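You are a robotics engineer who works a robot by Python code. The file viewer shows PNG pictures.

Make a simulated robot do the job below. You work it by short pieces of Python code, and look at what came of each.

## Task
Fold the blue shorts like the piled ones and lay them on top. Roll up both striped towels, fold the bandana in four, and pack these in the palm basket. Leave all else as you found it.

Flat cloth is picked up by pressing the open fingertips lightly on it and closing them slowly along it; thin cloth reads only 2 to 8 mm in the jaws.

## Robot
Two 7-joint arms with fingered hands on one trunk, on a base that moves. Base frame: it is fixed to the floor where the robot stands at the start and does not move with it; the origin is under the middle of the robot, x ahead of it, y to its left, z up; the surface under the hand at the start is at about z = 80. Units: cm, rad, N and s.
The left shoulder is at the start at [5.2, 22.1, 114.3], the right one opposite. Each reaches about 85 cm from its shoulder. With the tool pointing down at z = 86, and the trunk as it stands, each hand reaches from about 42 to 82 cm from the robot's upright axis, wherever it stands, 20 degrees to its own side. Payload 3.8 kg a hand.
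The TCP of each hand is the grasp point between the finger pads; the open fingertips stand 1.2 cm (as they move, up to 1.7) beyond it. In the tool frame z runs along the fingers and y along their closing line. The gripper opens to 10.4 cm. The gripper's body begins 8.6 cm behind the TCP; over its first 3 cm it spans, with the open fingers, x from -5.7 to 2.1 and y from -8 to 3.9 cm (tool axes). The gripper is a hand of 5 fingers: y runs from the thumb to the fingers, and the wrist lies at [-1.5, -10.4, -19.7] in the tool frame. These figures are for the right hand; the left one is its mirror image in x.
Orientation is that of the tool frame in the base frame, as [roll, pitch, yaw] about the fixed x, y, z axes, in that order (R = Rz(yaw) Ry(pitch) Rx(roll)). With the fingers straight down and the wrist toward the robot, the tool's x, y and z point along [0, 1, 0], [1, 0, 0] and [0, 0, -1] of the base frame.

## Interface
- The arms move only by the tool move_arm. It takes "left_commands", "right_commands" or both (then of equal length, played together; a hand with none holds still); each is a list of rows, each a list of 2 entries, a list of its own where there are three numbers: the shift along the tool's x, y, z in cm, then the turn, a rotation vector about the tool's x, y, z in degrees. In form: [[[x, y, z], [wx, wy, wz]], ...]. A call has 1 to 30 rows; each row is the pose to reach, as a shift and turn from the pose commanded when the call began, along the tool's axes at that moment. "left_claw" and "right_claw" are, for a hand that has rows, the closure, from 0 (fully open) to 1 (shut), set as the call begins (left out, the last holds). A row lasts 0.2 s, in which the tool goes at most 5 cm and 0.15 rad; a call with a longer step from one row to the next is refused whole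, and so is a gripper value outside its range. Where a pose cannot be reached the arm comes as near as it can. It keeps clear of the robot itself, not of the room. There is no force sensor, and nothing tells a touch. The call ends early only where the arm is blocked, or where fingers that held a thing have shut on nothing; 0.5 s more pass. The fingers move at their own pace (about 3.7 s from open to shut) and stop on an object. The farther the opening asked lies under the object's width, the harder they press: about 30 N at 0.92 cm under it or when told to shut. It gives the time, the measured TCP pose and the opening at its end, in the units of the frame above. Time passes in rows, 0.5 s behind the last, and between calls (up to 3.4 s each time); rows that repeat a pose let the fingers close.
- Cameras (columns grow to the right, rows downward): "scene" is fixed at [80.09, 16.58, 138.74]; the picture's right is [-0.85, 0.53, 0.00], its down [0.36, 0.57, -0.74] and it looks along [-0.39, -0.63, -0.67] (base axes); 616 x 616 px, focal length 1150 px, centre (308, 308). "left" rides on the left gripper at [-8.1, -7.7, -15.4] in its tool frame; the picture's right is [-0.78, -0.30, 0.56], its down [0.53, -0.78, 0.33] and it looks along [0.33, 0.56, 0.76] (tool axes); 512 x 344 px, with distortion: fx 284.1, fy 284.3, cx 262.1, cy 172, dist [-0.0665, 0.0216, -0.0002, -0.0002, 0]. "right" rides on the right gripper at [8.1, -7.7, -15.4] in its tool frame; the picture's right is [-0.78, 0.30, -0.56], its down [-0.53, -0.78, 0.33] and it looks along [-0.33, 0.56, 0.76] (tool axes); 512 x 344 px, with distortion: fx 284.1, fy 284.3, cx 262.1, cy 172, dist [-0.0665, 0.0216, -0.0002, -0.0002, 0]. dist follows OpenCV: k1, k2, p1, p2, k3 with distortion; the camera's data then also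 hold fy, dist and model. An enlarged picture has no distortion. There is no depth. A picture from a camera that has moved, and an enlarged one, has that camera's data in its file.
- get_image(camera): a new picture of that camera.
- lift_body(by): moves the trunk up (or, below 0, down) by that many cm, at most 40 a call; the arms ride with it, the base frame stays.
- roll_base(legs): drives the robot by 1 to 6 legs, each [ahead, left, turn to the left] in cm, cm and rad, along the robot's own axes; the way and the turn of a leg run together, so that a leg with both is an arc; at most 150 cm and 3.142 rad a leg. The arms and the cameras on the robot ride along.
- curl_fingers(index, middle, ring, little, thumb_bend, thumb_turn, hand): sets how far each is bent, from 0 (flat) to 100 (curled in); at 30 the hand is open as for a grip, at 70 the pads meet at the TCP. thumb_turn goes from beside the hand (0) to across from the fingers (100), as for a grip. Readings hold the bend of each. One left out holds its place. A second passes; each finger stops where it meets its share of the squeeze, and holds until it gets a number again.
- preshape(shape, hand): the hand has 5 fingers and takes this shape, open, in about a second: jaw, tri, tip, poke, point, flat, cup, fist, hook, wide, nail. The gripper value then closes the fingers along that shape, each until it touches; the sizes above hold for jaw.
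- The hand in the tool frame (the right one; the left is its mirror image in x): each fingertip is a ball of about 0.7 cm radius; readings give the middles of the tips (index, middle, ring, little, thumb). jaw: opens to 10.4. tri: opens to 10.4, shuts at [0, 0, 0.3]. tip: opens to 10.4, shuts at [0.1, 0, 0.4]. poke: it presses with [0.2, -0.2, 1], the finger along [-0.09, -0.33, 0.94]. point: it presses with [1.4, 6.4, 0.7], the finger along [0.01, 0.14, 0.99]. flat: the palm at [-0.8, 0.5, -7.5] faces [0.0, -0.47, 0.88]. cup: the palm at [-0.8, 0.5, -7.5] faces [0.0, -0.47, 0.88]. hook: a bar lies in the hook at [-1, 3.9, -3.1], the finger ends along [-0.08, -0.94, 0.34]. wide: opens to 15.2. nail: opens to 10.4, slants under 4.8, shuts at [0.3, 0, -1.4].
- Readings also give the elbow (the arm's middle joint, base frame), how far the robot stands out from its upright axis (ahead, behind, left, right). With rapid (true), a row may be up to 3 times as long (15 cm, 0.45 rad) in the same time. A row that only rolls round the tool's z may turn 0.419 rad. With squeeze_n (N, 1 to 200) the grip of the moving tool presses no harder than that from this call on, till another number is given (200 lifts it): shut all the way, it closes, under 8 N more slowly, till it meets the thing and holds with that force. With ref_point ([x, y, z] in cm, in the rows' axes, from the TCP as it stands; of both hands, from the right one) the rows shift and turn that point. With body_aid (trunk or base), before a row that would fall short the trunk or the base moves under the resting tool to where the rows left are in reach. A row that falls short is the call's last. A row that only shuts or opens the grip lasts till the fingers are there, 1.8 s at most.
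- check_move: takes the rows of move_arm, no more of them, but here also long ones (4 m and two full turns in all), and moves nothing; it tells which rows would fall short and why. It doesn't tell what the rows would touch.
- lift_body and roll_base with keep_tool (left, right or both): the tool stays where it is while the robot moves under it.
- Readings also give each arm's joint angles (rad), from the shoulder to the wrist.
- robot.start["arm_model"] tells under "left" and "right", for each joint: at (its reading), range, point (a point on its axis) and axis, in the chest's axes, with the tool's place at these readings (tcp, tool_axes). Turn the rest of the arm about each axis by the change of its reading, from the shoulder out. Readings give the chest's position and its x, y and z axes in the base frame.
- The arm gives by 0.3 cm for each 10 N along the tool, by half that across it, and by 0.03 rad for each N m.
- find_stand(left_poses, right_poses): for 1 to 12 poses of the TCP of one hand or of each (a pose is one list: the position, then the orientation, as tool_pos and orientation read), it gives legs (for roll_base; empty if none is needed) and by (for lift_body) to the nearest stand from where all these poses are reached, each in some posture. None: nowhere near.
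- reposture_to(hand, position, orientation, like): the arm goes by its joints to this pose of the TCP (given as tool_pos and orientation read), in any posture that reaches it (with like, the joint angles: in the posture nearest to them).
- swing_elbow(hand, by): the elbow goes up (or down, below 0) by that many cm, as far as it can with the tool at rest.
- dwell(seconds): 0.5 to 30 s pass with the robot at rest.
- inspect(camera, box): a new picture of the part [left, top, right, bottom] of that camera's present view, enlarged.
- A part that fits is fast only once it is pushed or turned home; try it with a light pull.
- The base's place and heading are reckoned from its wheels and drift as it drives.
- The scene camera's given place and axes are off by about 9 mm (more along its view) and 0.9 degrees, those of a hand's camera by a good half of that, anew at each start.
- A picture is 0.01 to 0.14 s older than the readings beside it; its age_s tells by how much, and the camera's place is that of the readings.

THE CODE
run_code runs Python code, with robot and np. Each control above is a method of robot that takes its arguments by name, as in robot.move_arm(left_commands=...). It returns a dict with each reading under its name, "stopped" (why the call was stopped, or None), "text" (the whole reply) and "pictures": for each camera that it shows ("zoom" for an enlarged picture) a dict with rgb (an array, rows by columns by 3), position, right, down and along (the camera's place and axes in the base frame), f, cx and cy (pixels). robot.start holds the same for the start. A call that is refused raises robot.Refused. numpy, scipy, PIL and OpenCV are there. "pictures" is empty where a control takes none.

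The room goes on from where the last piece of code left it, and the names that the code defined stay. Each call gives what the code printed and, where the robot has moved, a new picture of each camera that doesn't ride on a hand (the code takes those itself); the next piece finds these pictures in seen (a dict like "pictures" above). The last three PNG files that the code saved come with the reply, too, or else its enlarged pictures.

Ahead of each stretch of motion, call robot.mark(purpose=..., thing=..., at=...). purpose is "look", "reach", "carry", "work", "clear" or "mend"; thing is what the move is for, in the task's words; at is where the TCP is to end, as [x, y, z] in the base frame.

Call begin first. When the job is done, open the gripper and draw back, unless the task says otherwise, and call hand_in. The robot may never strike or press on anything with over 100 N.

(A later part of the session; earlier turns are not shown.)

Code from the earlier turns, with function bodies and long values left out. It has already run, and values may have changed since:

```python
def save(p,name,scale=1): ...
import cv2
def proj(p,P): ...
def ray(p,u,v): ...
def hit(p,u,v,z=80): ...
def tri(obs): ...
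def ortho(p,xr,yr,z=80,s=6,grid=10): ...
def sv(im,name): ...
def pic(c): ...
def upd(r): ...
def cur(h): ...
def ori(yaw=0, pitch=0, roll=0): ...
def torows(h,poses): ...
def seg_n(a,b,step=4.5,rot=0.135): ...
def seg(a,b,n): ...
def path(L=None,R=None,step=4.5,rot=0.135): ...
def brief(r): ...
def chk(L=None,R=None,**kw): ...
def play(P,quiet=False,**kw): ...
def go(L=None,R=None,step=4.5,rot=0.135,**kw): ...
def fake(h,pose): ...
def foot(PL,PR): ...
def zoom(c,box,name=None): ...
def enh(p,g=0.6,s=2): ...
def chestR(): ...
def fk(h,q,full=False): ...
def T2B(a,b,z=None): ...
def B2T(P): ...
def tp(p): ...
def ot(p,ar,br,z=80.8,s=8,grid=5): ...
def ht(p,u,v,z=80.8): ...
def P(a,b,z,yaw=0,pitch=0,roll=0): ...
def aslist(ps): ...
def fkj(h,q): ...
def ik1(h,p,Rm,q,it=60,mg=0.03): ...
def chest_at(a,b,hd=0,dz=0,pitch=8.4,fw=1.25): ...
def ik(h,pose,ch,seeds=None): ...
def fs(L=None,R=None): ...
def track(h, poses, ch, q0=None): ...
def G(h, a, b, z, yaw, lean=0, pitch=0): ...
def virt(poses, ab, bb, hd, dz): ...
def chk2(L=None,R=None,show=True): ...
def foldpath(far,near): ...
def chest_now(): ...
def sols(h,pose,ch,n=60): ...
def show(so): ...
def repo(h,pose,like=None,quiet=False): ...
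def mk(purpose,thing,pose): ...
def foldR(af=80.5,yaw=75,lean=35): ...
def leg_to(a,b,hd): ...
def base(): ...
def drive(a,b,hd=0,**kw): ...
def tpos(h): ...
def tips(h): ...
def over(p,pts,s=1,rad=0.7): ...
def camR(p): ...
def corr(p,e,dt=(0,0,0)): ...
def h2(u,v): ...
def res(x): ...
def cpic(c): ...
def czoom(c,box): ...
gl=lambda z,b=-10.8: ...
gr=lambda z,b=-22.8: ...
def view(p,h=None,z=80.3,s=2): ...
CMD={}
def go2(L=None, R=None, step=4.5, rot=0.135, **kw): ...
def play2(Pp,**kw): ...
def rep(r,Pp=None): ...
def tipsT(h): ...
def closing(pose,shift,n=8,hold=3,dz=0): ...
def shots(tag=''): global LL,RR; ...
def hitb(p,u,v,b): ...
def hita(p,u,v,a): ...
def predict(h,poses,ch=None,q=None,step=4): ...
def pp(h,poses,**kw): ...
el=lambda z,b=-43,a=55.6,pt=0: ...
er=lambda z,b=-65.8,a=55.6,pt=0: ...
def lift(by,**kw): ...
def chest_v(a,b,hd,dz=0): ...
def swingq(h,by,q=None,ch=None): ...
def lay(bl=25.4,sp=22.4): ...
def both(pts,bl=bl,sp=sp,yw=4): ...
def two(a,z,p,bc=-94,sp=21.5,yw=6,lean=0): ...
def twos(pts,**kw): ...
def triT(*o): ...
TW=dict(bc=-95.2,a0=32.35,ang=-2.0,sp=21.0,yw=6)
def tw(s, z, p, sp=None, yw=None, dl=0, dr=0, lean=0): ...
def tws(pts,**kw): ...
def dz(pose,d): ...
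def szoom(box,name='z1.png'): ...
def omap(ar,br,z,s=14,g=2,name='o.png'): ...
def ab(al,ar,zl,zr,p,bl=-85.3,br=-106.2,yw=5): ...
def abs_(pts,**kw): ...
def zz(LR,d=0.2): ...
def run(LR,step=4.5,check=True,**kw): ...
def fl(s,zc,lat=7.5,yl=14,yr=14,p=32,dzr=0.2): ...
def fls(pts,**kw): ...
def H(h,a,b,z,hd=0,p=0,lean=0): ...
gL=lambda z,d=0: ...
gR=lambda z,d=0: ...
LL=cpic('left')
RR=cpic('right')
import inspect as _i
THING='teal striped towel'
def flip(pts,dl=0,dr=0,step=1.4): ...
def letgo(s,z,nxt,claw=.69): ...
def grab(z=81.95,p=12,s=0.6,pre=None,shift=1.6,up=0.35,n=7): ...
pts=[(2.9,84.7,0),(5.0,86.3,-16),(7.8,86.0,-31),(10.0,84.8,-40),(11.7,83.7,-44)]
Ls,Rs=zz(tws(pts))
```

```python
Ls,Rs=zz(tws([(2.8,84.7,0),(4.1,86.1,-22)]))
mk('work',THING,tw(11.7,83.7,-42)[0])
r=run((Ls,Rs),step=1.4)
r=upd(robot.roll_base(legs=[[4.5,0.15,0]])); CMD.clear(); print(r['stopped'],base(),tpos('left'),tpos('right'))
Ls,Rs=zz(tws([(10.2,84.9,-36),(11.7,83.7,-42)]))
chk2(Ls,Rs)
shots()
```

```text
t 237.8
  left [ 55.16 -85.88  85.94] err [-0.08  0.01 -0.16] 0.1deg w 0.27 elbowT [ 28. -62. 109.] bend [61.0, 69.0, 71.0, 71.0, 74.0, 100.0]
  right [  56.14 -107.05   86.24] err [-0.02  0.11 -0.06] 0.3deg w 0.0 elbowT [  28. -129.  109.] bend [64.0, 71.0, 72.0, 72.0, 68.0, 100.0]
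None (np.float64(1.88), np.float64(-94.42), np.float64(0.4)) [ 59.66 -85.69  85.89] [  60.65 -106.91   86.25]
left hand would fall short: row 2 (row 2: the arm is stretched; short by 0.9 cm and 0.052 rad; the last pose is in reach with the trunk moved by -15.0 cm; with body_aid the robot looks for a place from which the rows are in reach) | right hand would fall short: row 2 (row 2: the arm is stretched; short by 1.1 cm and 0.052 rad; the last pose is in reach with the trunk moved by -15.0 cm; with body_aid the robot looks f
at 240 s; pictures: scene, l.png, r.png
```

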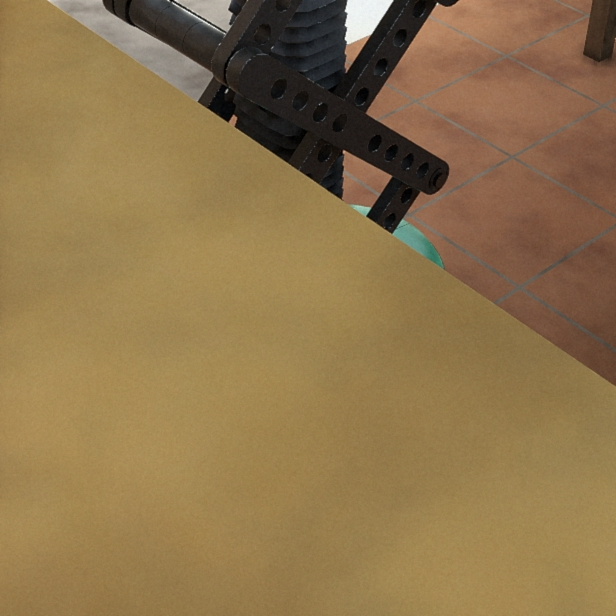

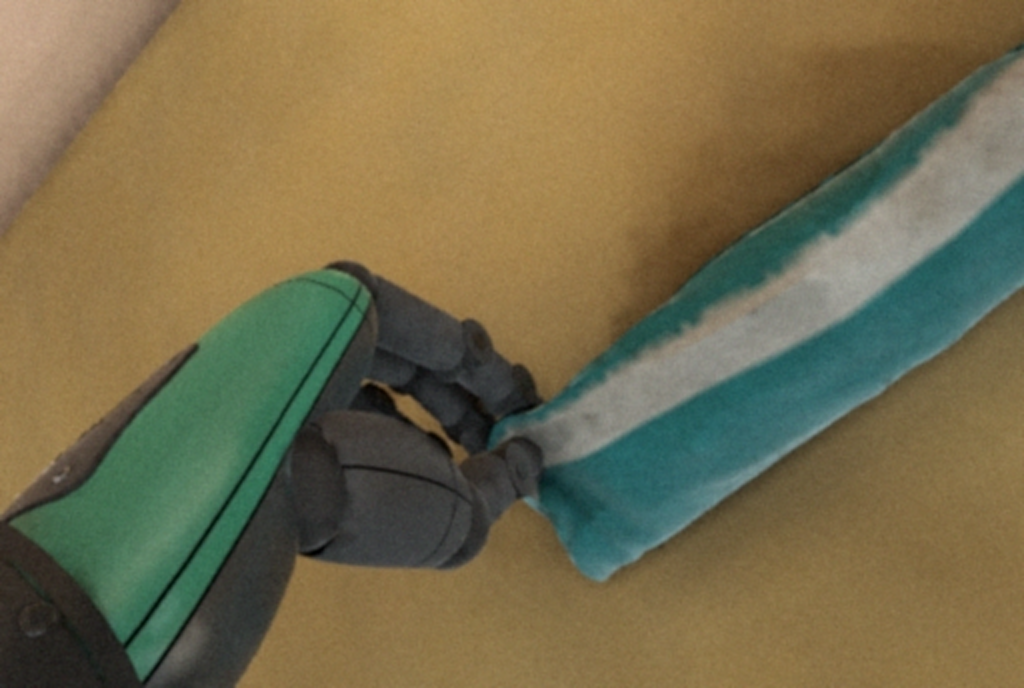

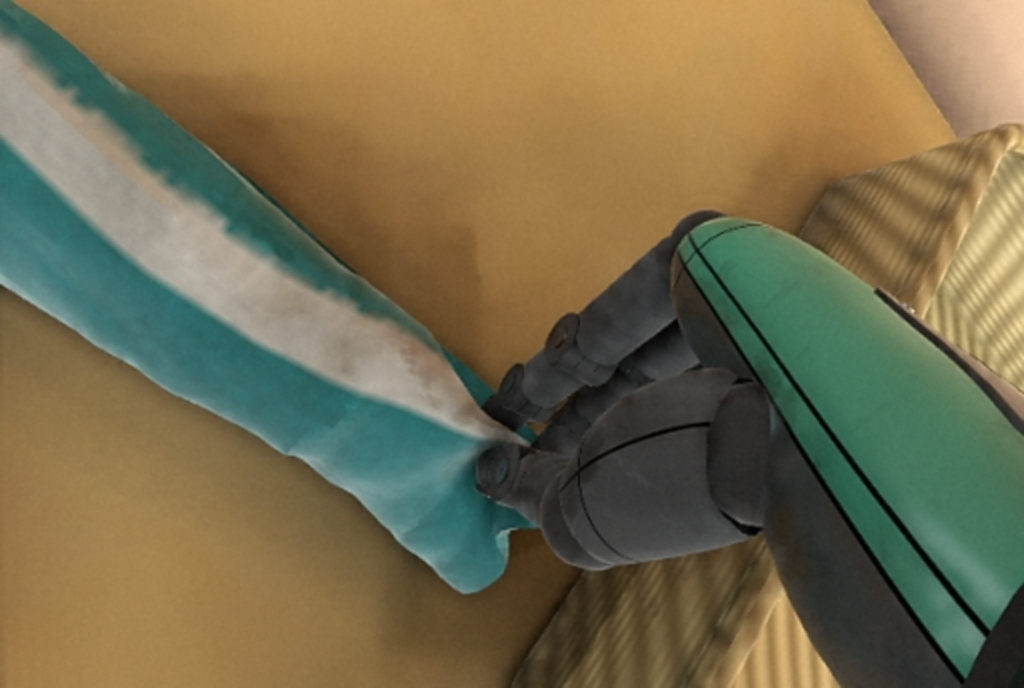

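```python
Ls,Rs=zz(tws([(10.2,84.9,-31),(11.7,83.6,-35)]))
r=run((Ls,Rs),step=1.2)
shots(); omap((46,76),(-114,-78),82.3,s=14,g=2)
```

```text
t 240.9
  left [ 62.82 -85.6   83.6 ] err [-0.   -0.05  0.  ] 0.1deg w 0.24 elbowT [ 35. -72. 110.] bend [61.0, 69.0, 71.0, 71.0, 74.0, 100.0]
  right [  63.73 -106.78   83.84] err [-0.02  0.05  0.04] 0.3deg w 0.0 elbowT [  35. -117.  110.] bend [64.0, 71.0, 72.0, 72.0, 69.0, 100.0]
at 241 s; pictures: scene, l.png, r.png, o.png
```

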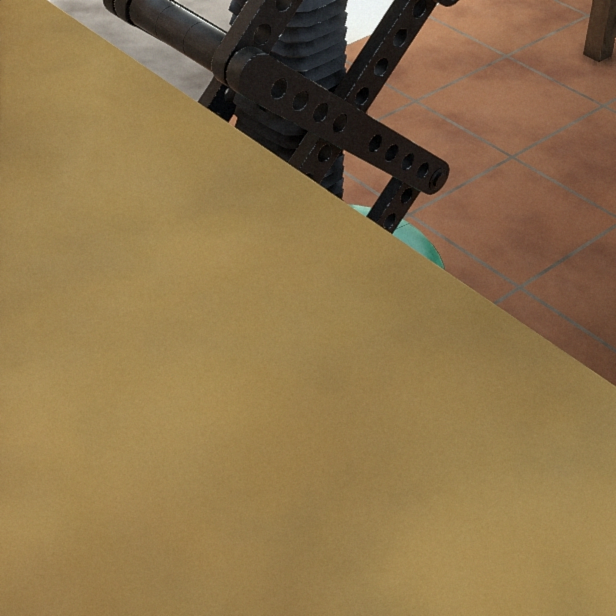

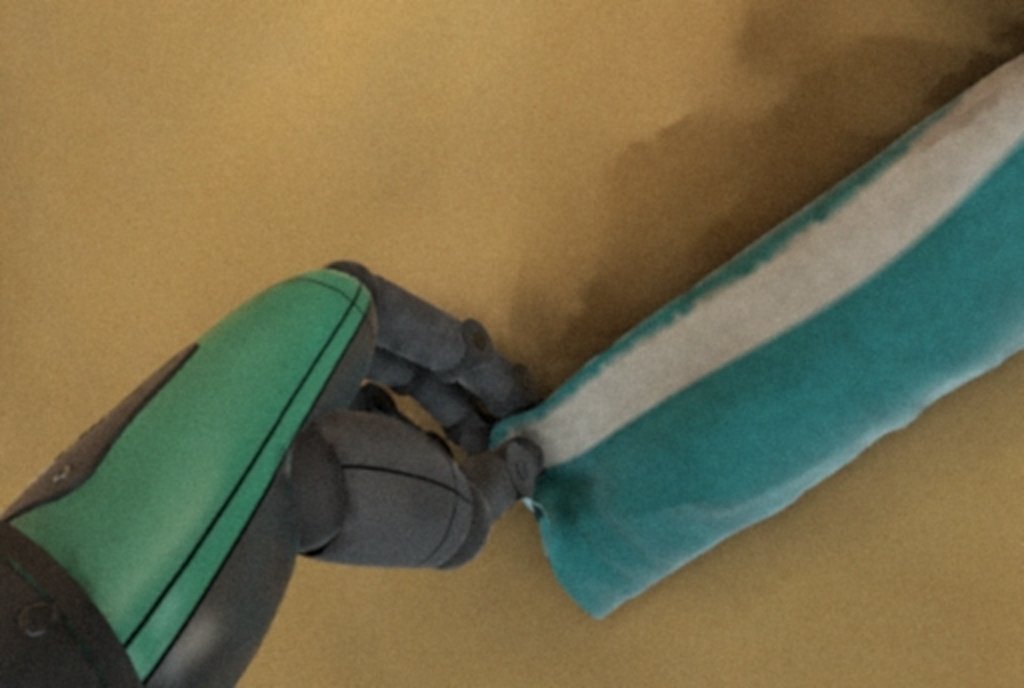

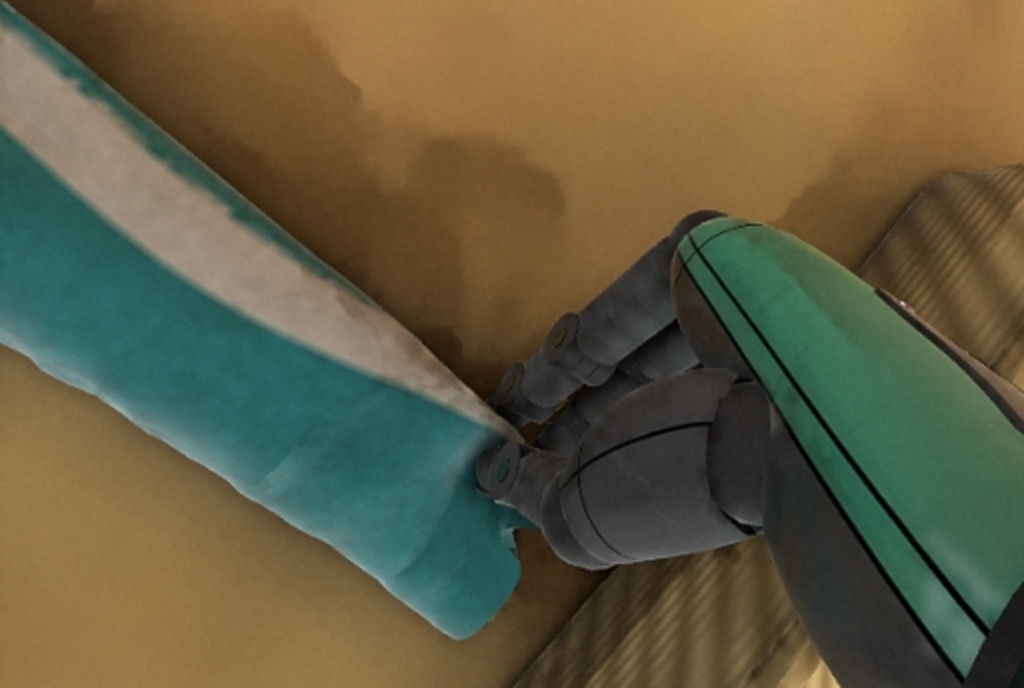

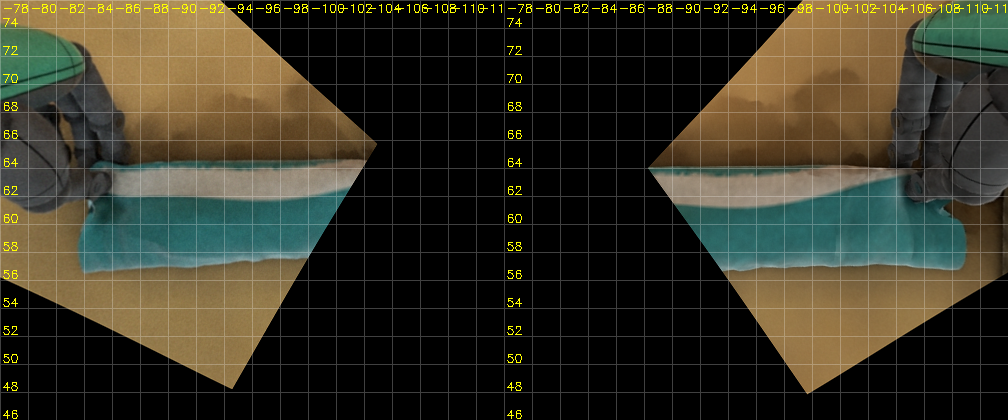

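```python
LR=zz(tws([(12.5,83.8,-29),(13.9,84.3,-22),(13.0,87.8,-10),(9.5,89.5,0)]))
mk('clear',THING,LR[0][-1])
r=run(LR,step=[.25,.8,1.6,2.2],left_claw=.62,right_claw=.62)
shots(); omap((46,76),(-114,-78),82.3,s=14,g=2)
```

```text
t 244.4
  left [ 60.59 -85.65  89.61] err [-0.04 -0.01  0.11] 0.1deg w 3.77 elbowT [ 31. -57. 110.] bend [55.0, 55.0, 55.0, 55.0, 56.0, 100.0]
  right [  61.56 -106.95   89.81] err [ 0.   -0.02  0.11] 0.2deg w 4.01 elbowT [  29. -134.  110.] bend [55.0, 55.0, 55.0, 55.0, 55.0, 100.0]
at 244 s; pictures: scene, l.png, r.png, o.png
```

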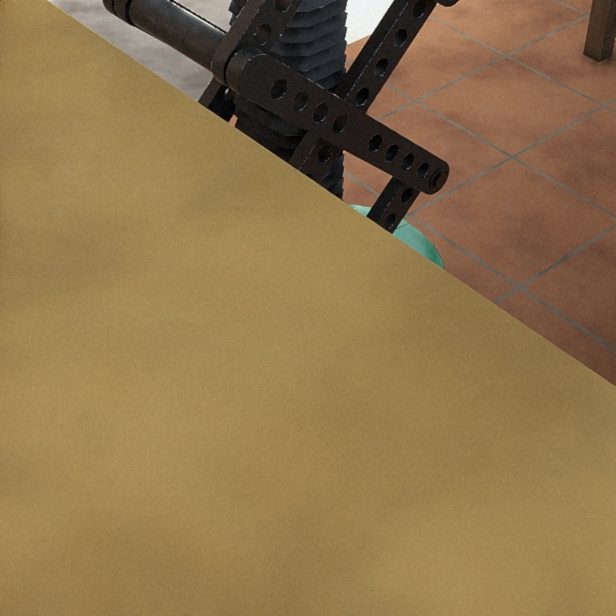

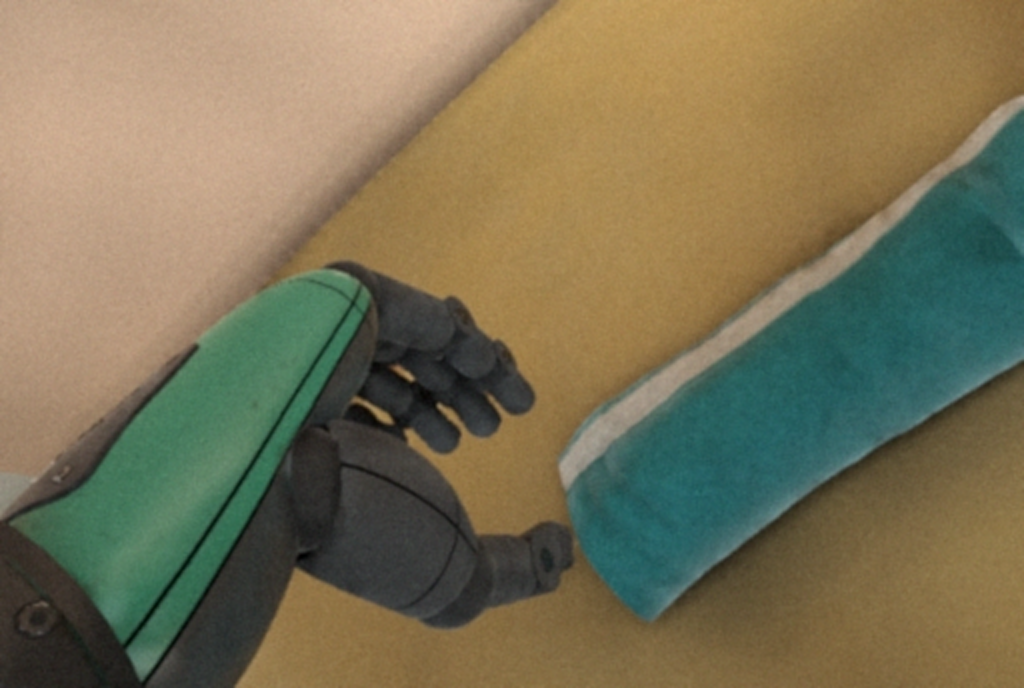

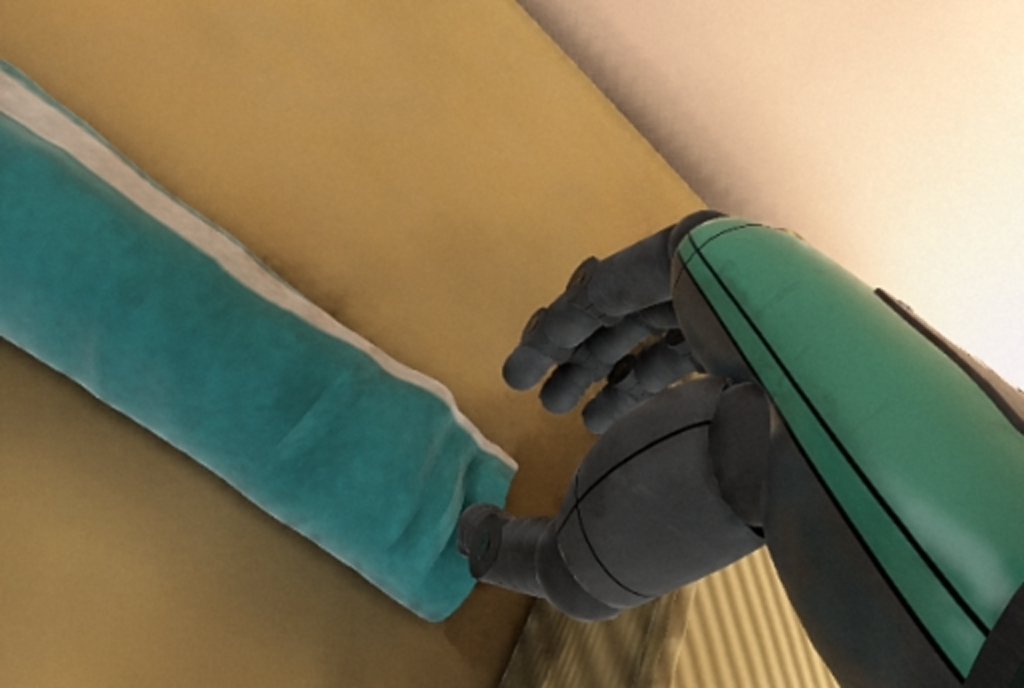

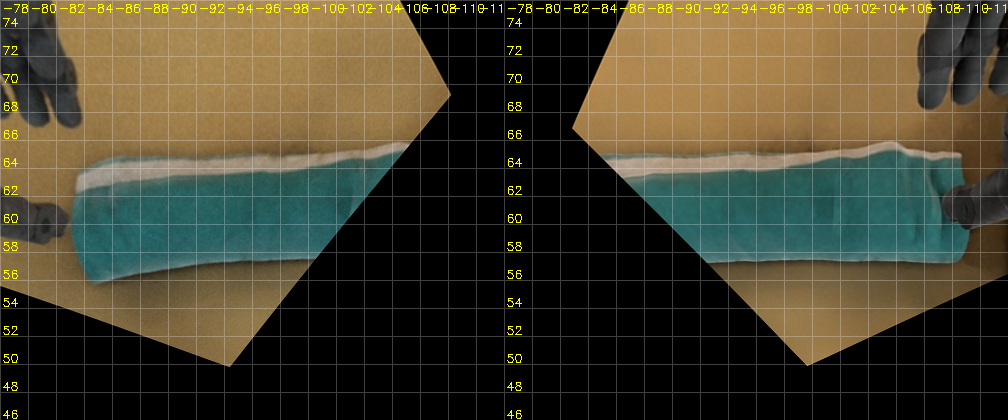

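```python
THING='red striped towel'
R1=[H('right',57,-112,96,0,0),H('right',47,-128,99,0,0)]
R2=[H('right',41,-139,99,0,0)]
L1=[H('left',56,-85,95,0,0),H('left',50,-86,98,0,0)]
chk2(L1+L1[-1:],R1+R2); pp('right',R1+R2)
mk('reach',THING,R2[-1])
r=run((L1,R1),step=4.5)
A1=cpic('right')
r=run((None,R2),step=4.5)
A2=cpic('right')
sv(view(A1),'l.png');sv(view(A2),'r.png')
```

```text
every row is in reach
right [([25, -139, 112], True), ([8, -146, 117], True), ([-2, -144, 120], True)] q [ 1.4   2.   -1.28  2.18  1.52 -0.89  0.27]
t 247.2
  left [ 50.05 -86.1   98.11] err [ 0.05 -0.1   0.11] 0.2deg w 3.77 elbowT [ 29. -54. 114.] bend [55.0, 55.0, 55.0, 55.0, 56.0, 100.0]
  right [  47.02 -128.05   99.18] err [ 0.02 -0.05  0.18] 0.1deg w 4.01 elbowT [   8. -146.  117.] bend [55.0, 55.0, 55.0, 55.0, 55.0, 100.0]
t 248.6
  left [ 49.98 -86.04  98.09] err [-0.02 -0.04  0.09] 0.1deg w 3.77 elbowT [ 29. -54. 114.] bend [55.0, 55.0, 55.0, 55.0, 56.0, 100.0]
  right [  40.99 -139.06   99.17] err [-0.01 -0.06  0.17] 0.4deg w 4.01 elbowT [  -2. -145.  120.] bend [55.0, 55.0, 55.0, 55.0, 55.0, 100.0]
at 249 s; pictures: scene, l.png, r.png
```

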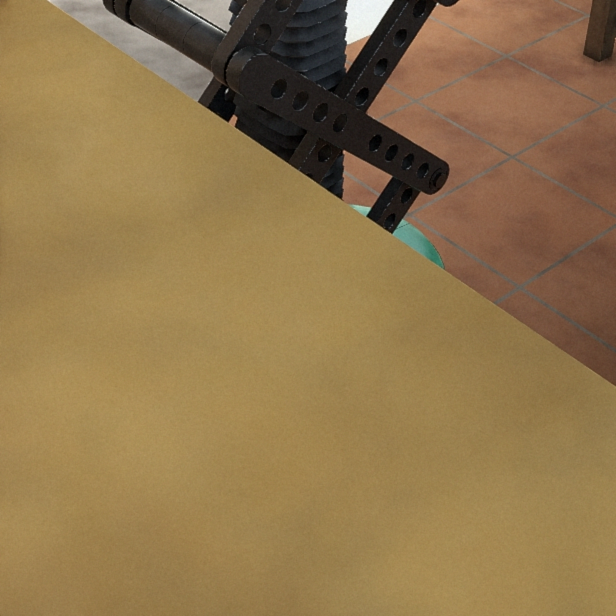

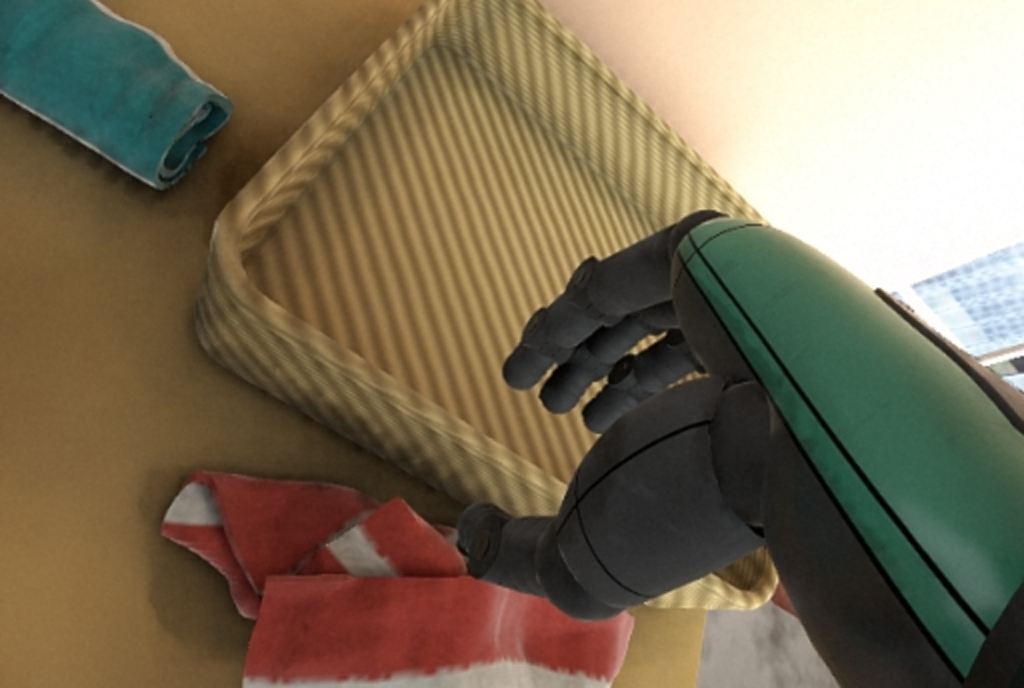

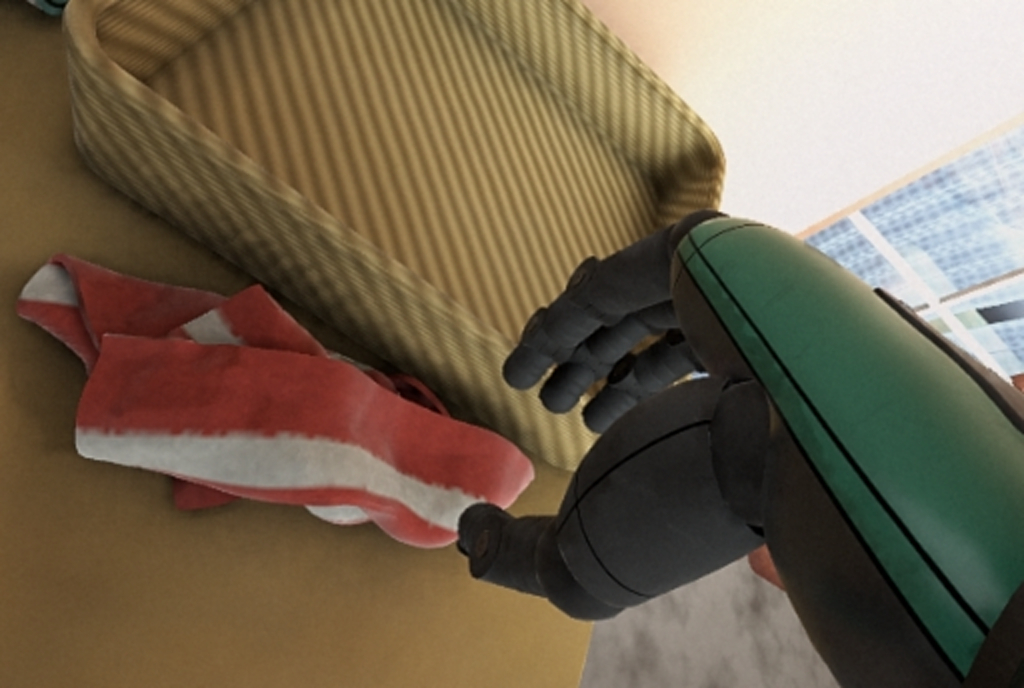

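```python
z1=czoom('right',[0,110,150,270]); sv(enh(z1,0.8,1.3),'z1.png')
z2=czoom('right',[140,150,290,290]); sv(enh(z2,0.8,1.3),'z2.png')
print('corner1',triT((A1,266,577),(A2,103,335)))
print('stripe left top',triT((A1,246,678),(A2,77,428)))
print('other corner',triT((A1,399,497),(A2,259,283)))
print('left tip',triT((A1,198,472),(A2,62,254)))
print('right tip',triT((A1,634,620),(A2,534,470)))
sv(np.hstack([ot(A1,(28,60),(-152,-114),85,14,2),ot(A2,(28,60),(-152,-114),85,14,2)]),'o.png')
```

```text
corner1 (array([  41.83, -125.14,   86.18]), array([0.1, 0.1]))
stripe left top (array([  38.14, -126.54,   85.37]), array([0.04, 0.04]))
other corner (array([  47.38, -128.93,   87.01]), array([0.03, 0.03]))
left tip (array([  45.17, -120.52,   82.76]), array([0.03, 0.03]))
right tip (array([  48.29, -148.86,   83.07]), array([0.06, 0.06]))
at 249 s; pictures: z1.png, z2.png, o.png
```

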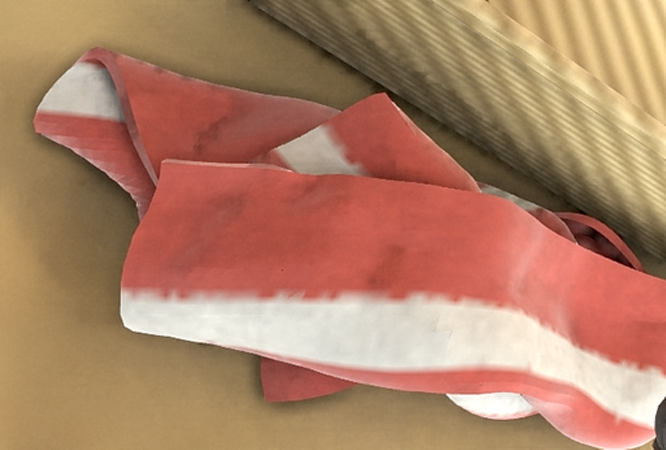

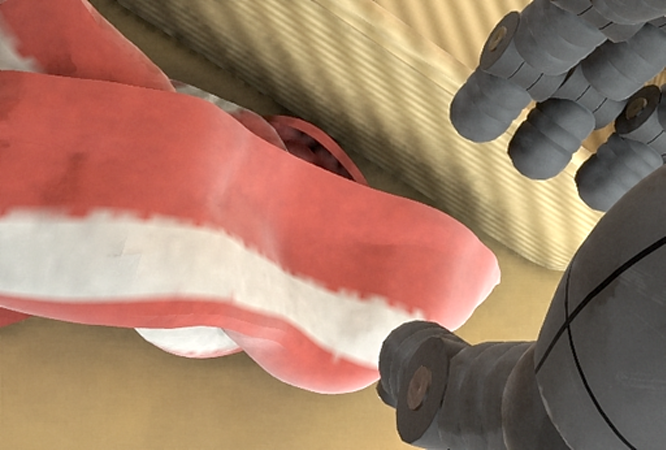

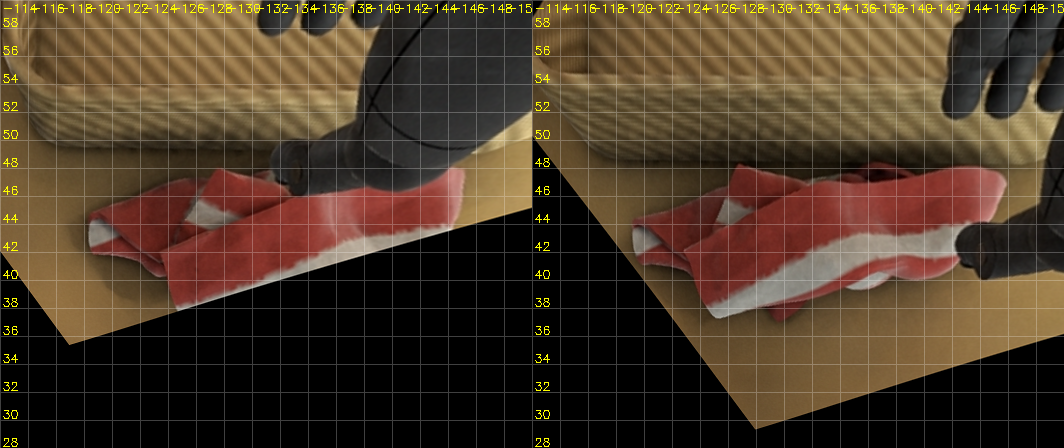

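```python
def curve3(pa,ptsa,pb,polyb):
    polyb=np.array(polyb,float); dense=np.vstack([np.linspace(polyb[i],polyb[i+1],25) for i in range(len(polyb)-1)])
    for u,v in ptsa:
        best=min(((tri([(pa,*h2(u,v)),(pb,*h2(*q))]),q) for q in dense),key=lambda t:t[0][1][0])
        print((u,v),'->',best[1].round(),B2T(best[0][0]).round(1),np.round(best[0][1][0],2))
def crop(p,box,s=4,name='z1.png',grid=20):
    im=view(p)[box[1]:box[3],box[0]:box[2]]; im=np.ascontiguousarray(enh(cv2.resize(im,None,fx=s,fy=s,interpolation=cv2.INTER_CUBIC),0.8,1.2))
    for x in range((box[0]//grid+1)*grid,box[2],grid):
        cv2.line(im,((x-box[0])*s,0),((x-box[0])*s,12),(0,255,255),1); cv2.putText(im,str(x),((x-box[0])*s-12,24),0,0.4,(0,0,255),1)
    for y in range((box[1]//grid+1)*grid,box[3],grid):
        cv2.line(im,(0,(y-box[1])*s),(12,(y-box[1])*s),(0,255,255),1); cv2.putText(im,str(y),(14,(y-box[1])*s+4),0,0.4,(0,0,255),1)
    sv(im,name)
crop(A1,[150,450,490,688],3,'z1.png'); crop(A2,[0,240,340,520],3,'z2.png')
for h in('left',):
    print([ (j['range']) for j in robot.start['arm_model'][h]['joints']] if 'joints' in robot.start['arm_model'][h] else robot.start['arm_model'][h])
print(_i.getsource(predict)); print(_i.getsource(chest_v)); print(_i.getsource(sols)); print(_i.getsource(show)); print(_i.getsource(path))
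```

```text
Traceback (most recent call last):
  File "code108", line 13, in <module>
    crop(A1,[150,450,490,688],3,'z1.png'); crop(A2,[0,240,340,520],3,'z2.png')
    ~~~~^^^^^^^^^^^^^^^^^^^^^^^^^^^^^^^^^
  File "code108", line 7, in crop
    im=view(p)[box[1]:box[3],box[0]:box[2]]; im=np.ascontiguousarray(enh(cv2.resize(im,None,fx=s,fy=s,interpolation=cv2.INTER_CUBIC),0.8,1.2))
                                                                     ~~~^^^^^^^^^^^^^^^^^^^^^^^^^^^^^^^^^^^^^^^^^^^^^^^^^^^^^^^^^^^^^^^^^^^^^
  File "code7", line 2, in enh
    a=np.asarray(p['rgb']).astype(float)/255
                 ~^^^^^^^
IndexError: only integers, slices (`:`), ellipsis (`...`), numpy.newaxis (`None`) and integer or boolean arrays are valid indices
at 249 s; pictures: none, as the robot has not moved
```

```python
def crop(p,box,s=4,name='z1.png',grid=20):
    im=view(p)[box[1]:box[3],box[0]:box[2]]; im=np.ascontiguousarray(enh({'rgb':cv2.resize(im,None,fx=s,fy=s,interpolation=cv2.INTER_CUBIC)},0.8,1.2)).astype(np.uint8)
    for x in range((box[0]//grid+1)*grid,box[2],grid):
        cv2.line(im,((x-box[0])*s,0),((x-box[0])*s,12),(0,255,255),1); cv2.putText(im,str(x),((x-box[0])*s-12,24),0,0.4,(0,0,255),1)
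    for y in range((box[1]//grid+1)*grid,box[3],grid):
        cv2.line(im,(0,(y-box[1])*s),(12,(y-box[1])*s),(0,255,255),1); cv2.putText(im,str(y),(14,(y-box[1])*s+4),0,0.4,(0,0,255),1)
    sv(im,name)
crop(A1,[150,450,490,688],3,'z1.png'); crop(A2,[0,240,340,520],3,'z2.png')
print(robot.start['arm_model']['left'])
```

```text
{'at': [1.59174, 0.36547, -1.24477, 1.79839, 0.87389, -1.70362, 1.25576], 'range': [[-1.15192, 2.96706], [-0.40143, 2.56563], [-2.56563, 2.56563], [0.03491, 2.51327], [-2.86234, 2.86234], [-2.00713, 2.00713], [-3.00197, 3.00197]], 'point': [[3.97, 15.22, 0.02], [3.97, 22.12, 0.02], [12.15, 25.25, 0.19], [32.22, 29.94, 1.56], [36.31, 20.49, 5.14], [38.82, -0.54, 12.16], [42.75, -0.58, 8.31]], 'axis': [[0.0, -1.0, 0.0001], [-0.0211, 0.0001, 0.9998], [-0.9338, -0.3573, -0.0197], [0.1344, -0.2993, -0.9447], [-0.1124, 0.9425, -0.3146], [-0.6687, -0.306, -0.6776], [-0.7136, 0.0082, 0.7005]], 'slides': [False, False, False, False, False, False, False], 'tcp': [52.06, -2.2, -5.79], 'tool_axes': [[0.0087, 1.0, -0.0029], [0.9889, -0.0082, 0.1484], [0.1483, -0.0042, -0.9889]]}
at 249 s; pictures: z1.png, z2.png
```

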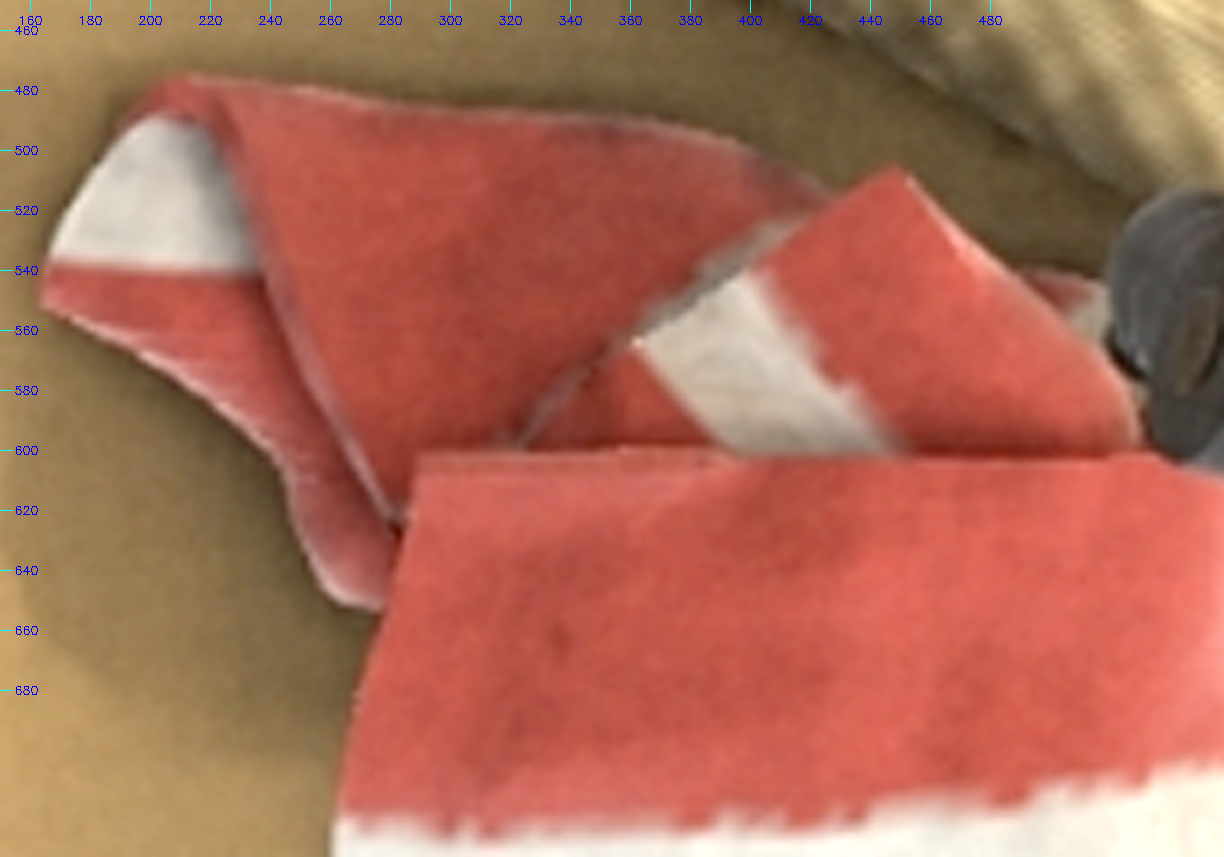

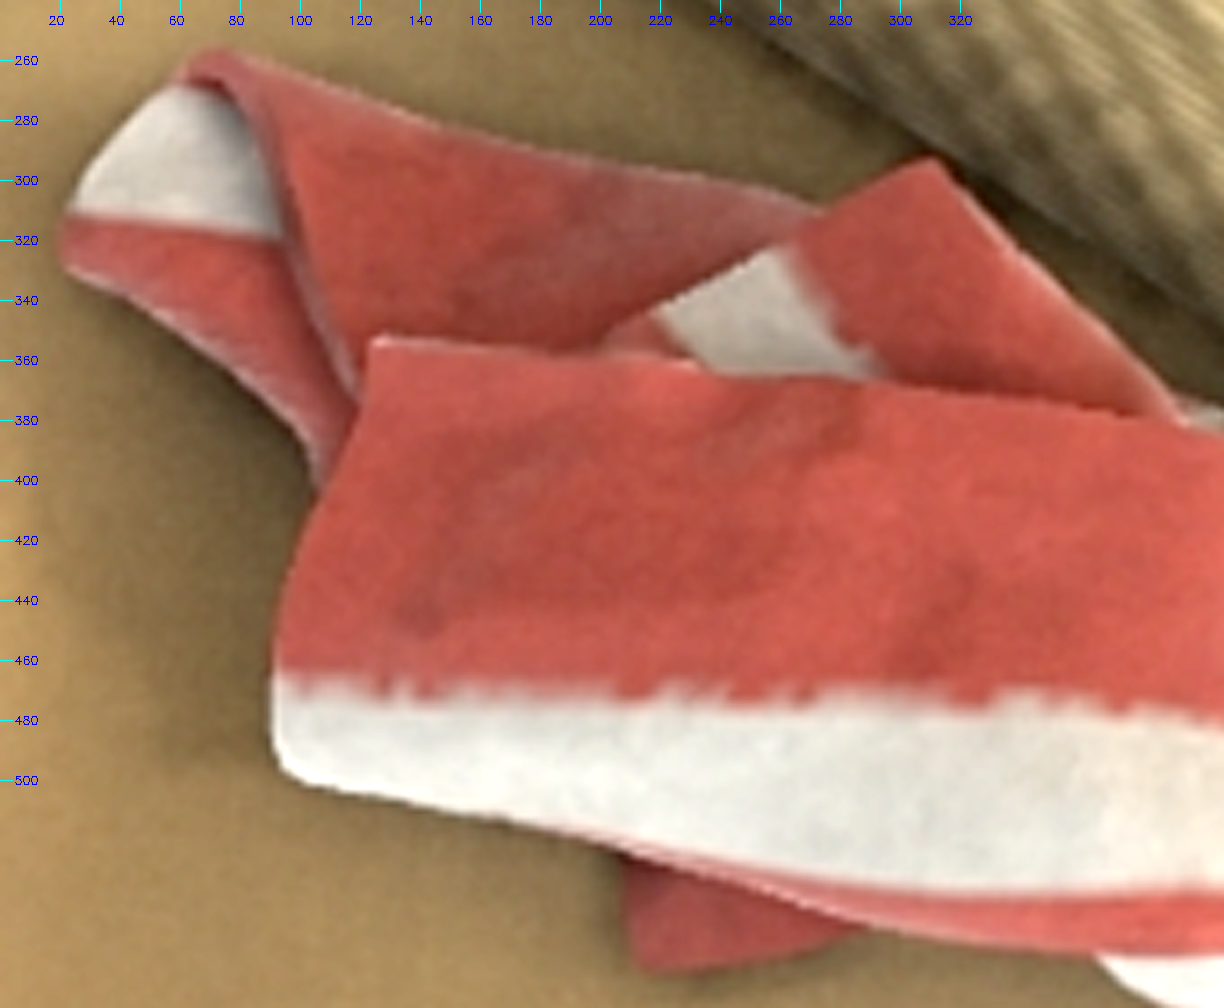

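```python
print('2nd flap stripe far',triT((A1,358.3,524.4),(A2,216,308.6)))
print('2nd flap stripe near',triT((A1,326.4,545.3),(A2,181,325.6)))
print('lower',triT((A1,163.9,522.2),(A2,20,298.9)))
curve3(A2,[(68,267.8),(79.2,306),(88.9,328.9),(99.4,351)],A1,[(202,470.8),(214.4,484.7),(223.9,525),(238.9,564),(259.7,595.8)])
print('top edge'); curve3(A2,[(140,338),(180,341),(220,344),(260,347),(300,352)],A1,[(266,577.2),(322,575),(400,577),(470,577)])
print('stripe'); curve3(A2,[(120,431),(200,433),(280,435),(350,443),(400,466),(450,487)],A1,[(246,678),(300,679),(380,677),(430,671),(490,662),(520,660),(560,672),(605,684)])
for bs in [(1.9,-94.4,0.4),(-2,-115,0),(-2,-125,10),(-2,-135,20)]:
  for hd in (30,50,68):
    so=sols('left',H('left',41,-126.5,86,hd,-38),chest_v(*bs),n=20)
    print(bs,hd,len(so), [(q.round(1).tolist(),B2T(e).round(0).tolist(),round(m,2)) for q,e,m in sorted(so,key=lambda t:-t[2])[:1]])
```

```text
2nd flap stripe far (array([  45.62, -127.98,   85.82]), array([0.05, 0.05]))
2nd flap stripe near (array([  44.23, -127.16,   85.23]), array([0.05, 0.05]))
lower (array([  42.58, -120.44,   82.01]), array([0.03, 0.03]))
(68, 267.8) -> [220. 507.] [  43.8 -122.1   85.5] 0.0
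(79.2, 306) -> [230. 541.] [  42.8 -123.3   84.8] 0.0
(88.9, 328.9) -> [236. 558.] [  42.3 -124.    83.9] 0.0
(99.4, 351) -> [260. 596.] [  41.2 -125.4   85.9] 0.01
top edge
(140, 338) -> [294. 576.] [  42.4 -126.3   86.1] 0.01
(180, 341) -> [332. 575.] [  43.  -127.7   86.6] 0.02
(220, 344) -> [371. 576.] [  43.6 -129.2   87.3] 0.02
(260, 347) -> [412. 577.] [  44.1 -130.7   88.1] 0.01
(300, 352) -> [447. 577.] [  44.8 -132.3   88.3] 0.02
stripe
(120, 431) -> [284. 679.] [  38.7 -127.9   85.8] 0.01
(200, 433) -> [363. 677.] [  39.7 -130.7   87.3] 0.01
(280, 435) -> [438. 670.] [  41.  -133.5   88.2] 0.0
(350, 443) -> [496. 662.] [  42.3 -136.3   88.1] 0.0
(400, 466) -> [532. 664.] [  43.  -139.4   86.4] 0.01
(450, 487) -> [577. 676.] [  43.2 -142.3   86.7] 0.01
(1.9, -94.4, 0.4) 30 0 []
(1.9, -94.4, 0.4) 50 0 []
(1.9, -94.4, 0.4) 68 0 []
(-2, -115, 0) 30 9 [([1.4, 0.1, -1.5, 1.4, -1.8, 1.5, -1.4], [31.0, -93.0, 109.0], np.float64(0.46))]
(-2, -115, 0) 50 10 [([1.7, 0.1, -1.9, 1.4, 1.6, -1.3, 2.2], [32.0, -93.0, 117.0], np.float64(0.51))]
(-2, -115, 0) 68 13 [([1.6, 0.2, -1.7, 1.5, -1.7, 1.4, -0.6], [31.0, -91.0, 113.0], np.float64(0.56))]
(-2, -125, 10) 30 9 [([1.8, 0.1, -2.0, 1.5, 1.8, -1.2, 1.6], [27.0, -97.0, 119.0], np.float64(0.52))]
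(-2, -125, 10) 50 9 [([1.6, 0.2, -1.7, 1.5, 1.5, -1.4, 2.0], [27.0, -94.0, 114.0], np.float64(0.62))]
(-2, -125, 10) 68 11 [([1.6, 0.2, -1.7, 1.6, 1.5, -1.4, 2.4], [26.0, -94.0, 114.0], np.float64(0.63))]
(-2, -135, 20) 30 11 [([1.6, 0.2, -1.7, 1.4, 1.5, -1.4, 1.4], [21.0, -100.0, 114.0], np.float64(0.6))]
(-2, -135, 20) 50 10 [([1.6, 0.2, -1.7, 1.5, -1.6, 1.4, -1.4], [20.0, -99.0, 114.0], np.float64(0.61))]
(-2, -135, 20) 68 12 [([1.5, 0.3, -1.6, 1.6, -1.7, 1.5, -1.0], [19.0, -98.0, 111.0], np.float64(0.53))]
at 249 s; pictures: none, as the robot has not moved
```

```python
def back(pose,d): return (pose[0]-pose[1].apply([0,0,1])*d,pose[1])
gp=H('left',41.0,-127.6,86.3,45,-38)
ch=chest_v(-2,-116,0)
way=[H('left',45,-116,97,22,-18),back(gp,7.5)]
pp('left',way+[gp],ch=ch)
mk('reach',THING,gp)
r=drive(-2,-116,0); CMD.clear()
print(tpos('left'),tpos('right'))
chk2(way+[gp],None)
```

```text
left [([30, -85, 113], True), ([31, -92, 109], True), ([30, -94, 106], True)] q [ 1.31  0.12 -1.36  1.43  1.18 -1.66  2.04]
leg [-3.960e+00 -2.158e+01 -1.000e-02] -> base (np.float64(-1.87), np.float64(-116.2), np.float64(0.28)) t 250.8 stopped None
[  46.37 -107.67   98.05] [  36.97 -160.54   99.14]
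every row is in reach
at 251 s; pictures: scene
```

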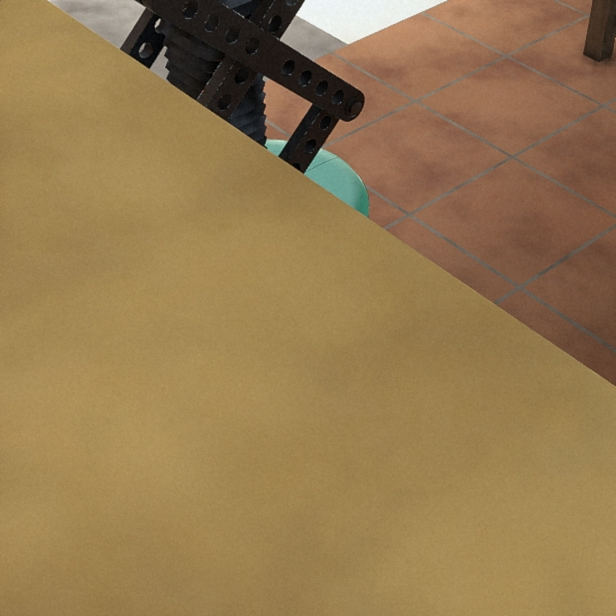

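```python
Rw=[H('right',38.5,-160,98,17,0),H('right',40,-159,96,35,0)]
r=run((way,Rw),step=4,left_claw=.58)
shots(); B1,B2_=LL,RR
sv(view(LL,'left',85.5),'l.png')
```

```text
t 252.8
  left [  44.26 -124.58   92.26] err [-0.01 -0.24  0.05] 0.2deg w 4.11 elbowT [ 31. -92. 110.] bend [53.0, 53.0, 54.0, 53.0, 54.0, 100.0]
  right [  39.94 -159.21   95.94] err [-0.06 -0.21 -0.06] 0.4deg w 4.01 elbowT [  -1. -167.  118.] bend [55.0, 55.0, 55.0, 55.0, 55.0, 100.0]
at 253 s; pictures: scene, r.png, l.png
```

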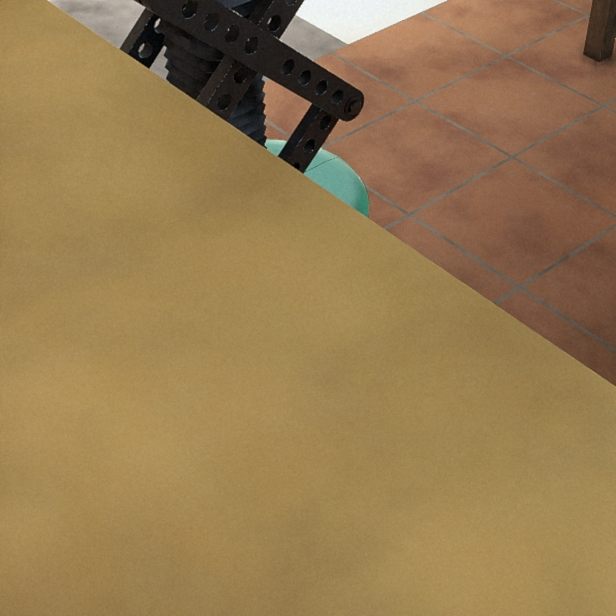

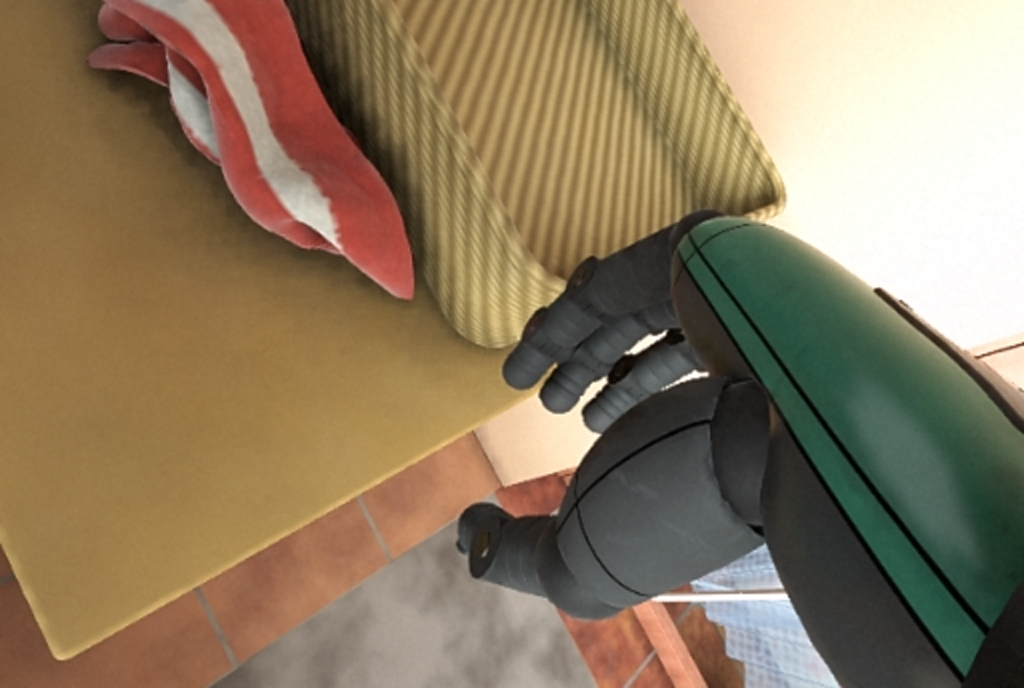

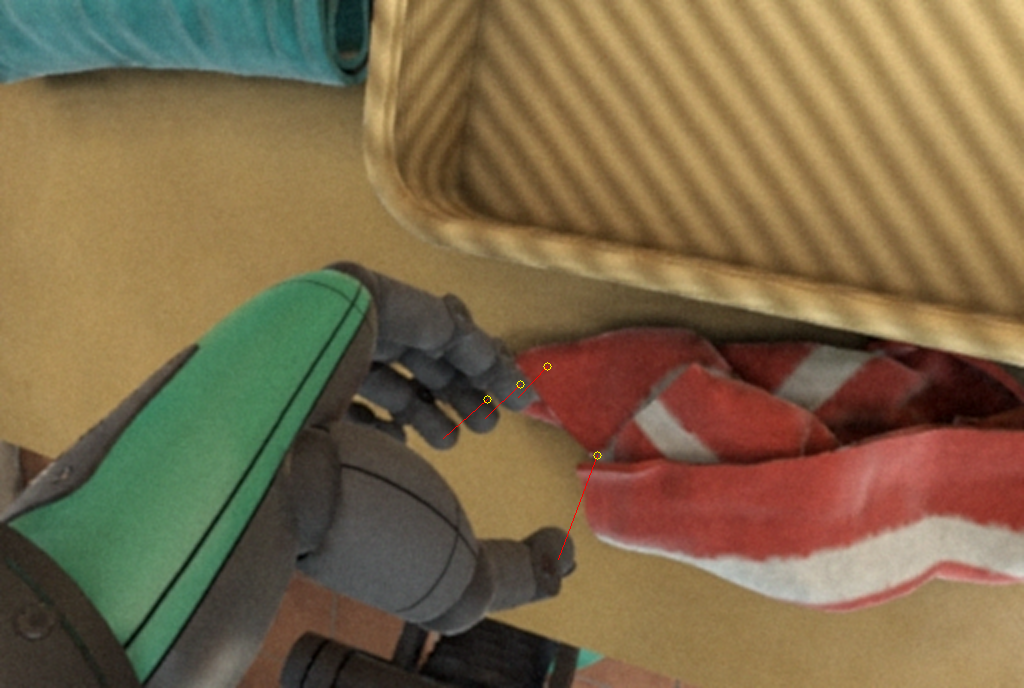

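```python
z1=czoom('left',[250,160,400,310]); sv(enh(z1,0.8,1.3),'z1.png')
print('corner',ht(B1,*h2(577,467),86.18),triT((B1,577,467),(A2,103,335)))
print('other corner',ht(B1,*h2(697,362),87.0),triT((B1,697,362),(A2,259,283)))
print('stripe far',ht(B1,*h2(657,399),85.82),'near',ht(B1,*h2(633,420),85.23))
print('stripe top flap',ht(B1,*h2(597,535),85.37))
print('right corner',triT((B2_,412,299),(A2,528,482)),ht(B2_,*h2(412,299),81))
print('table corner',ht(B2_,*h2(60,660),80.3),ht(B2_,*h2(535,395),80.3))
```

```text
corner [  42.  -125.6   86.2] (array([  41.84, -125.34,   85.97]), array([0.28, 0.28]))
other corner [  47.9 -129.5   87. ] (array([  47.71, -129.22,   86.46]), array([0.37, 0.37]))
stripe far [  45.7 -128.4   85.8] near [  44.4 -127.6   85.2]
stripe top flap [  38.5 -127.1   85.4]
right corner (array([  48.31, -149.82,   81.14]), array([0.18, 0.18])) [  48.6 -149.8   81. ]
table corner [  26.8 -158.5   80.3] [  54.2 -158.8   80.3]
at 253 s; pictures: z1.png
```

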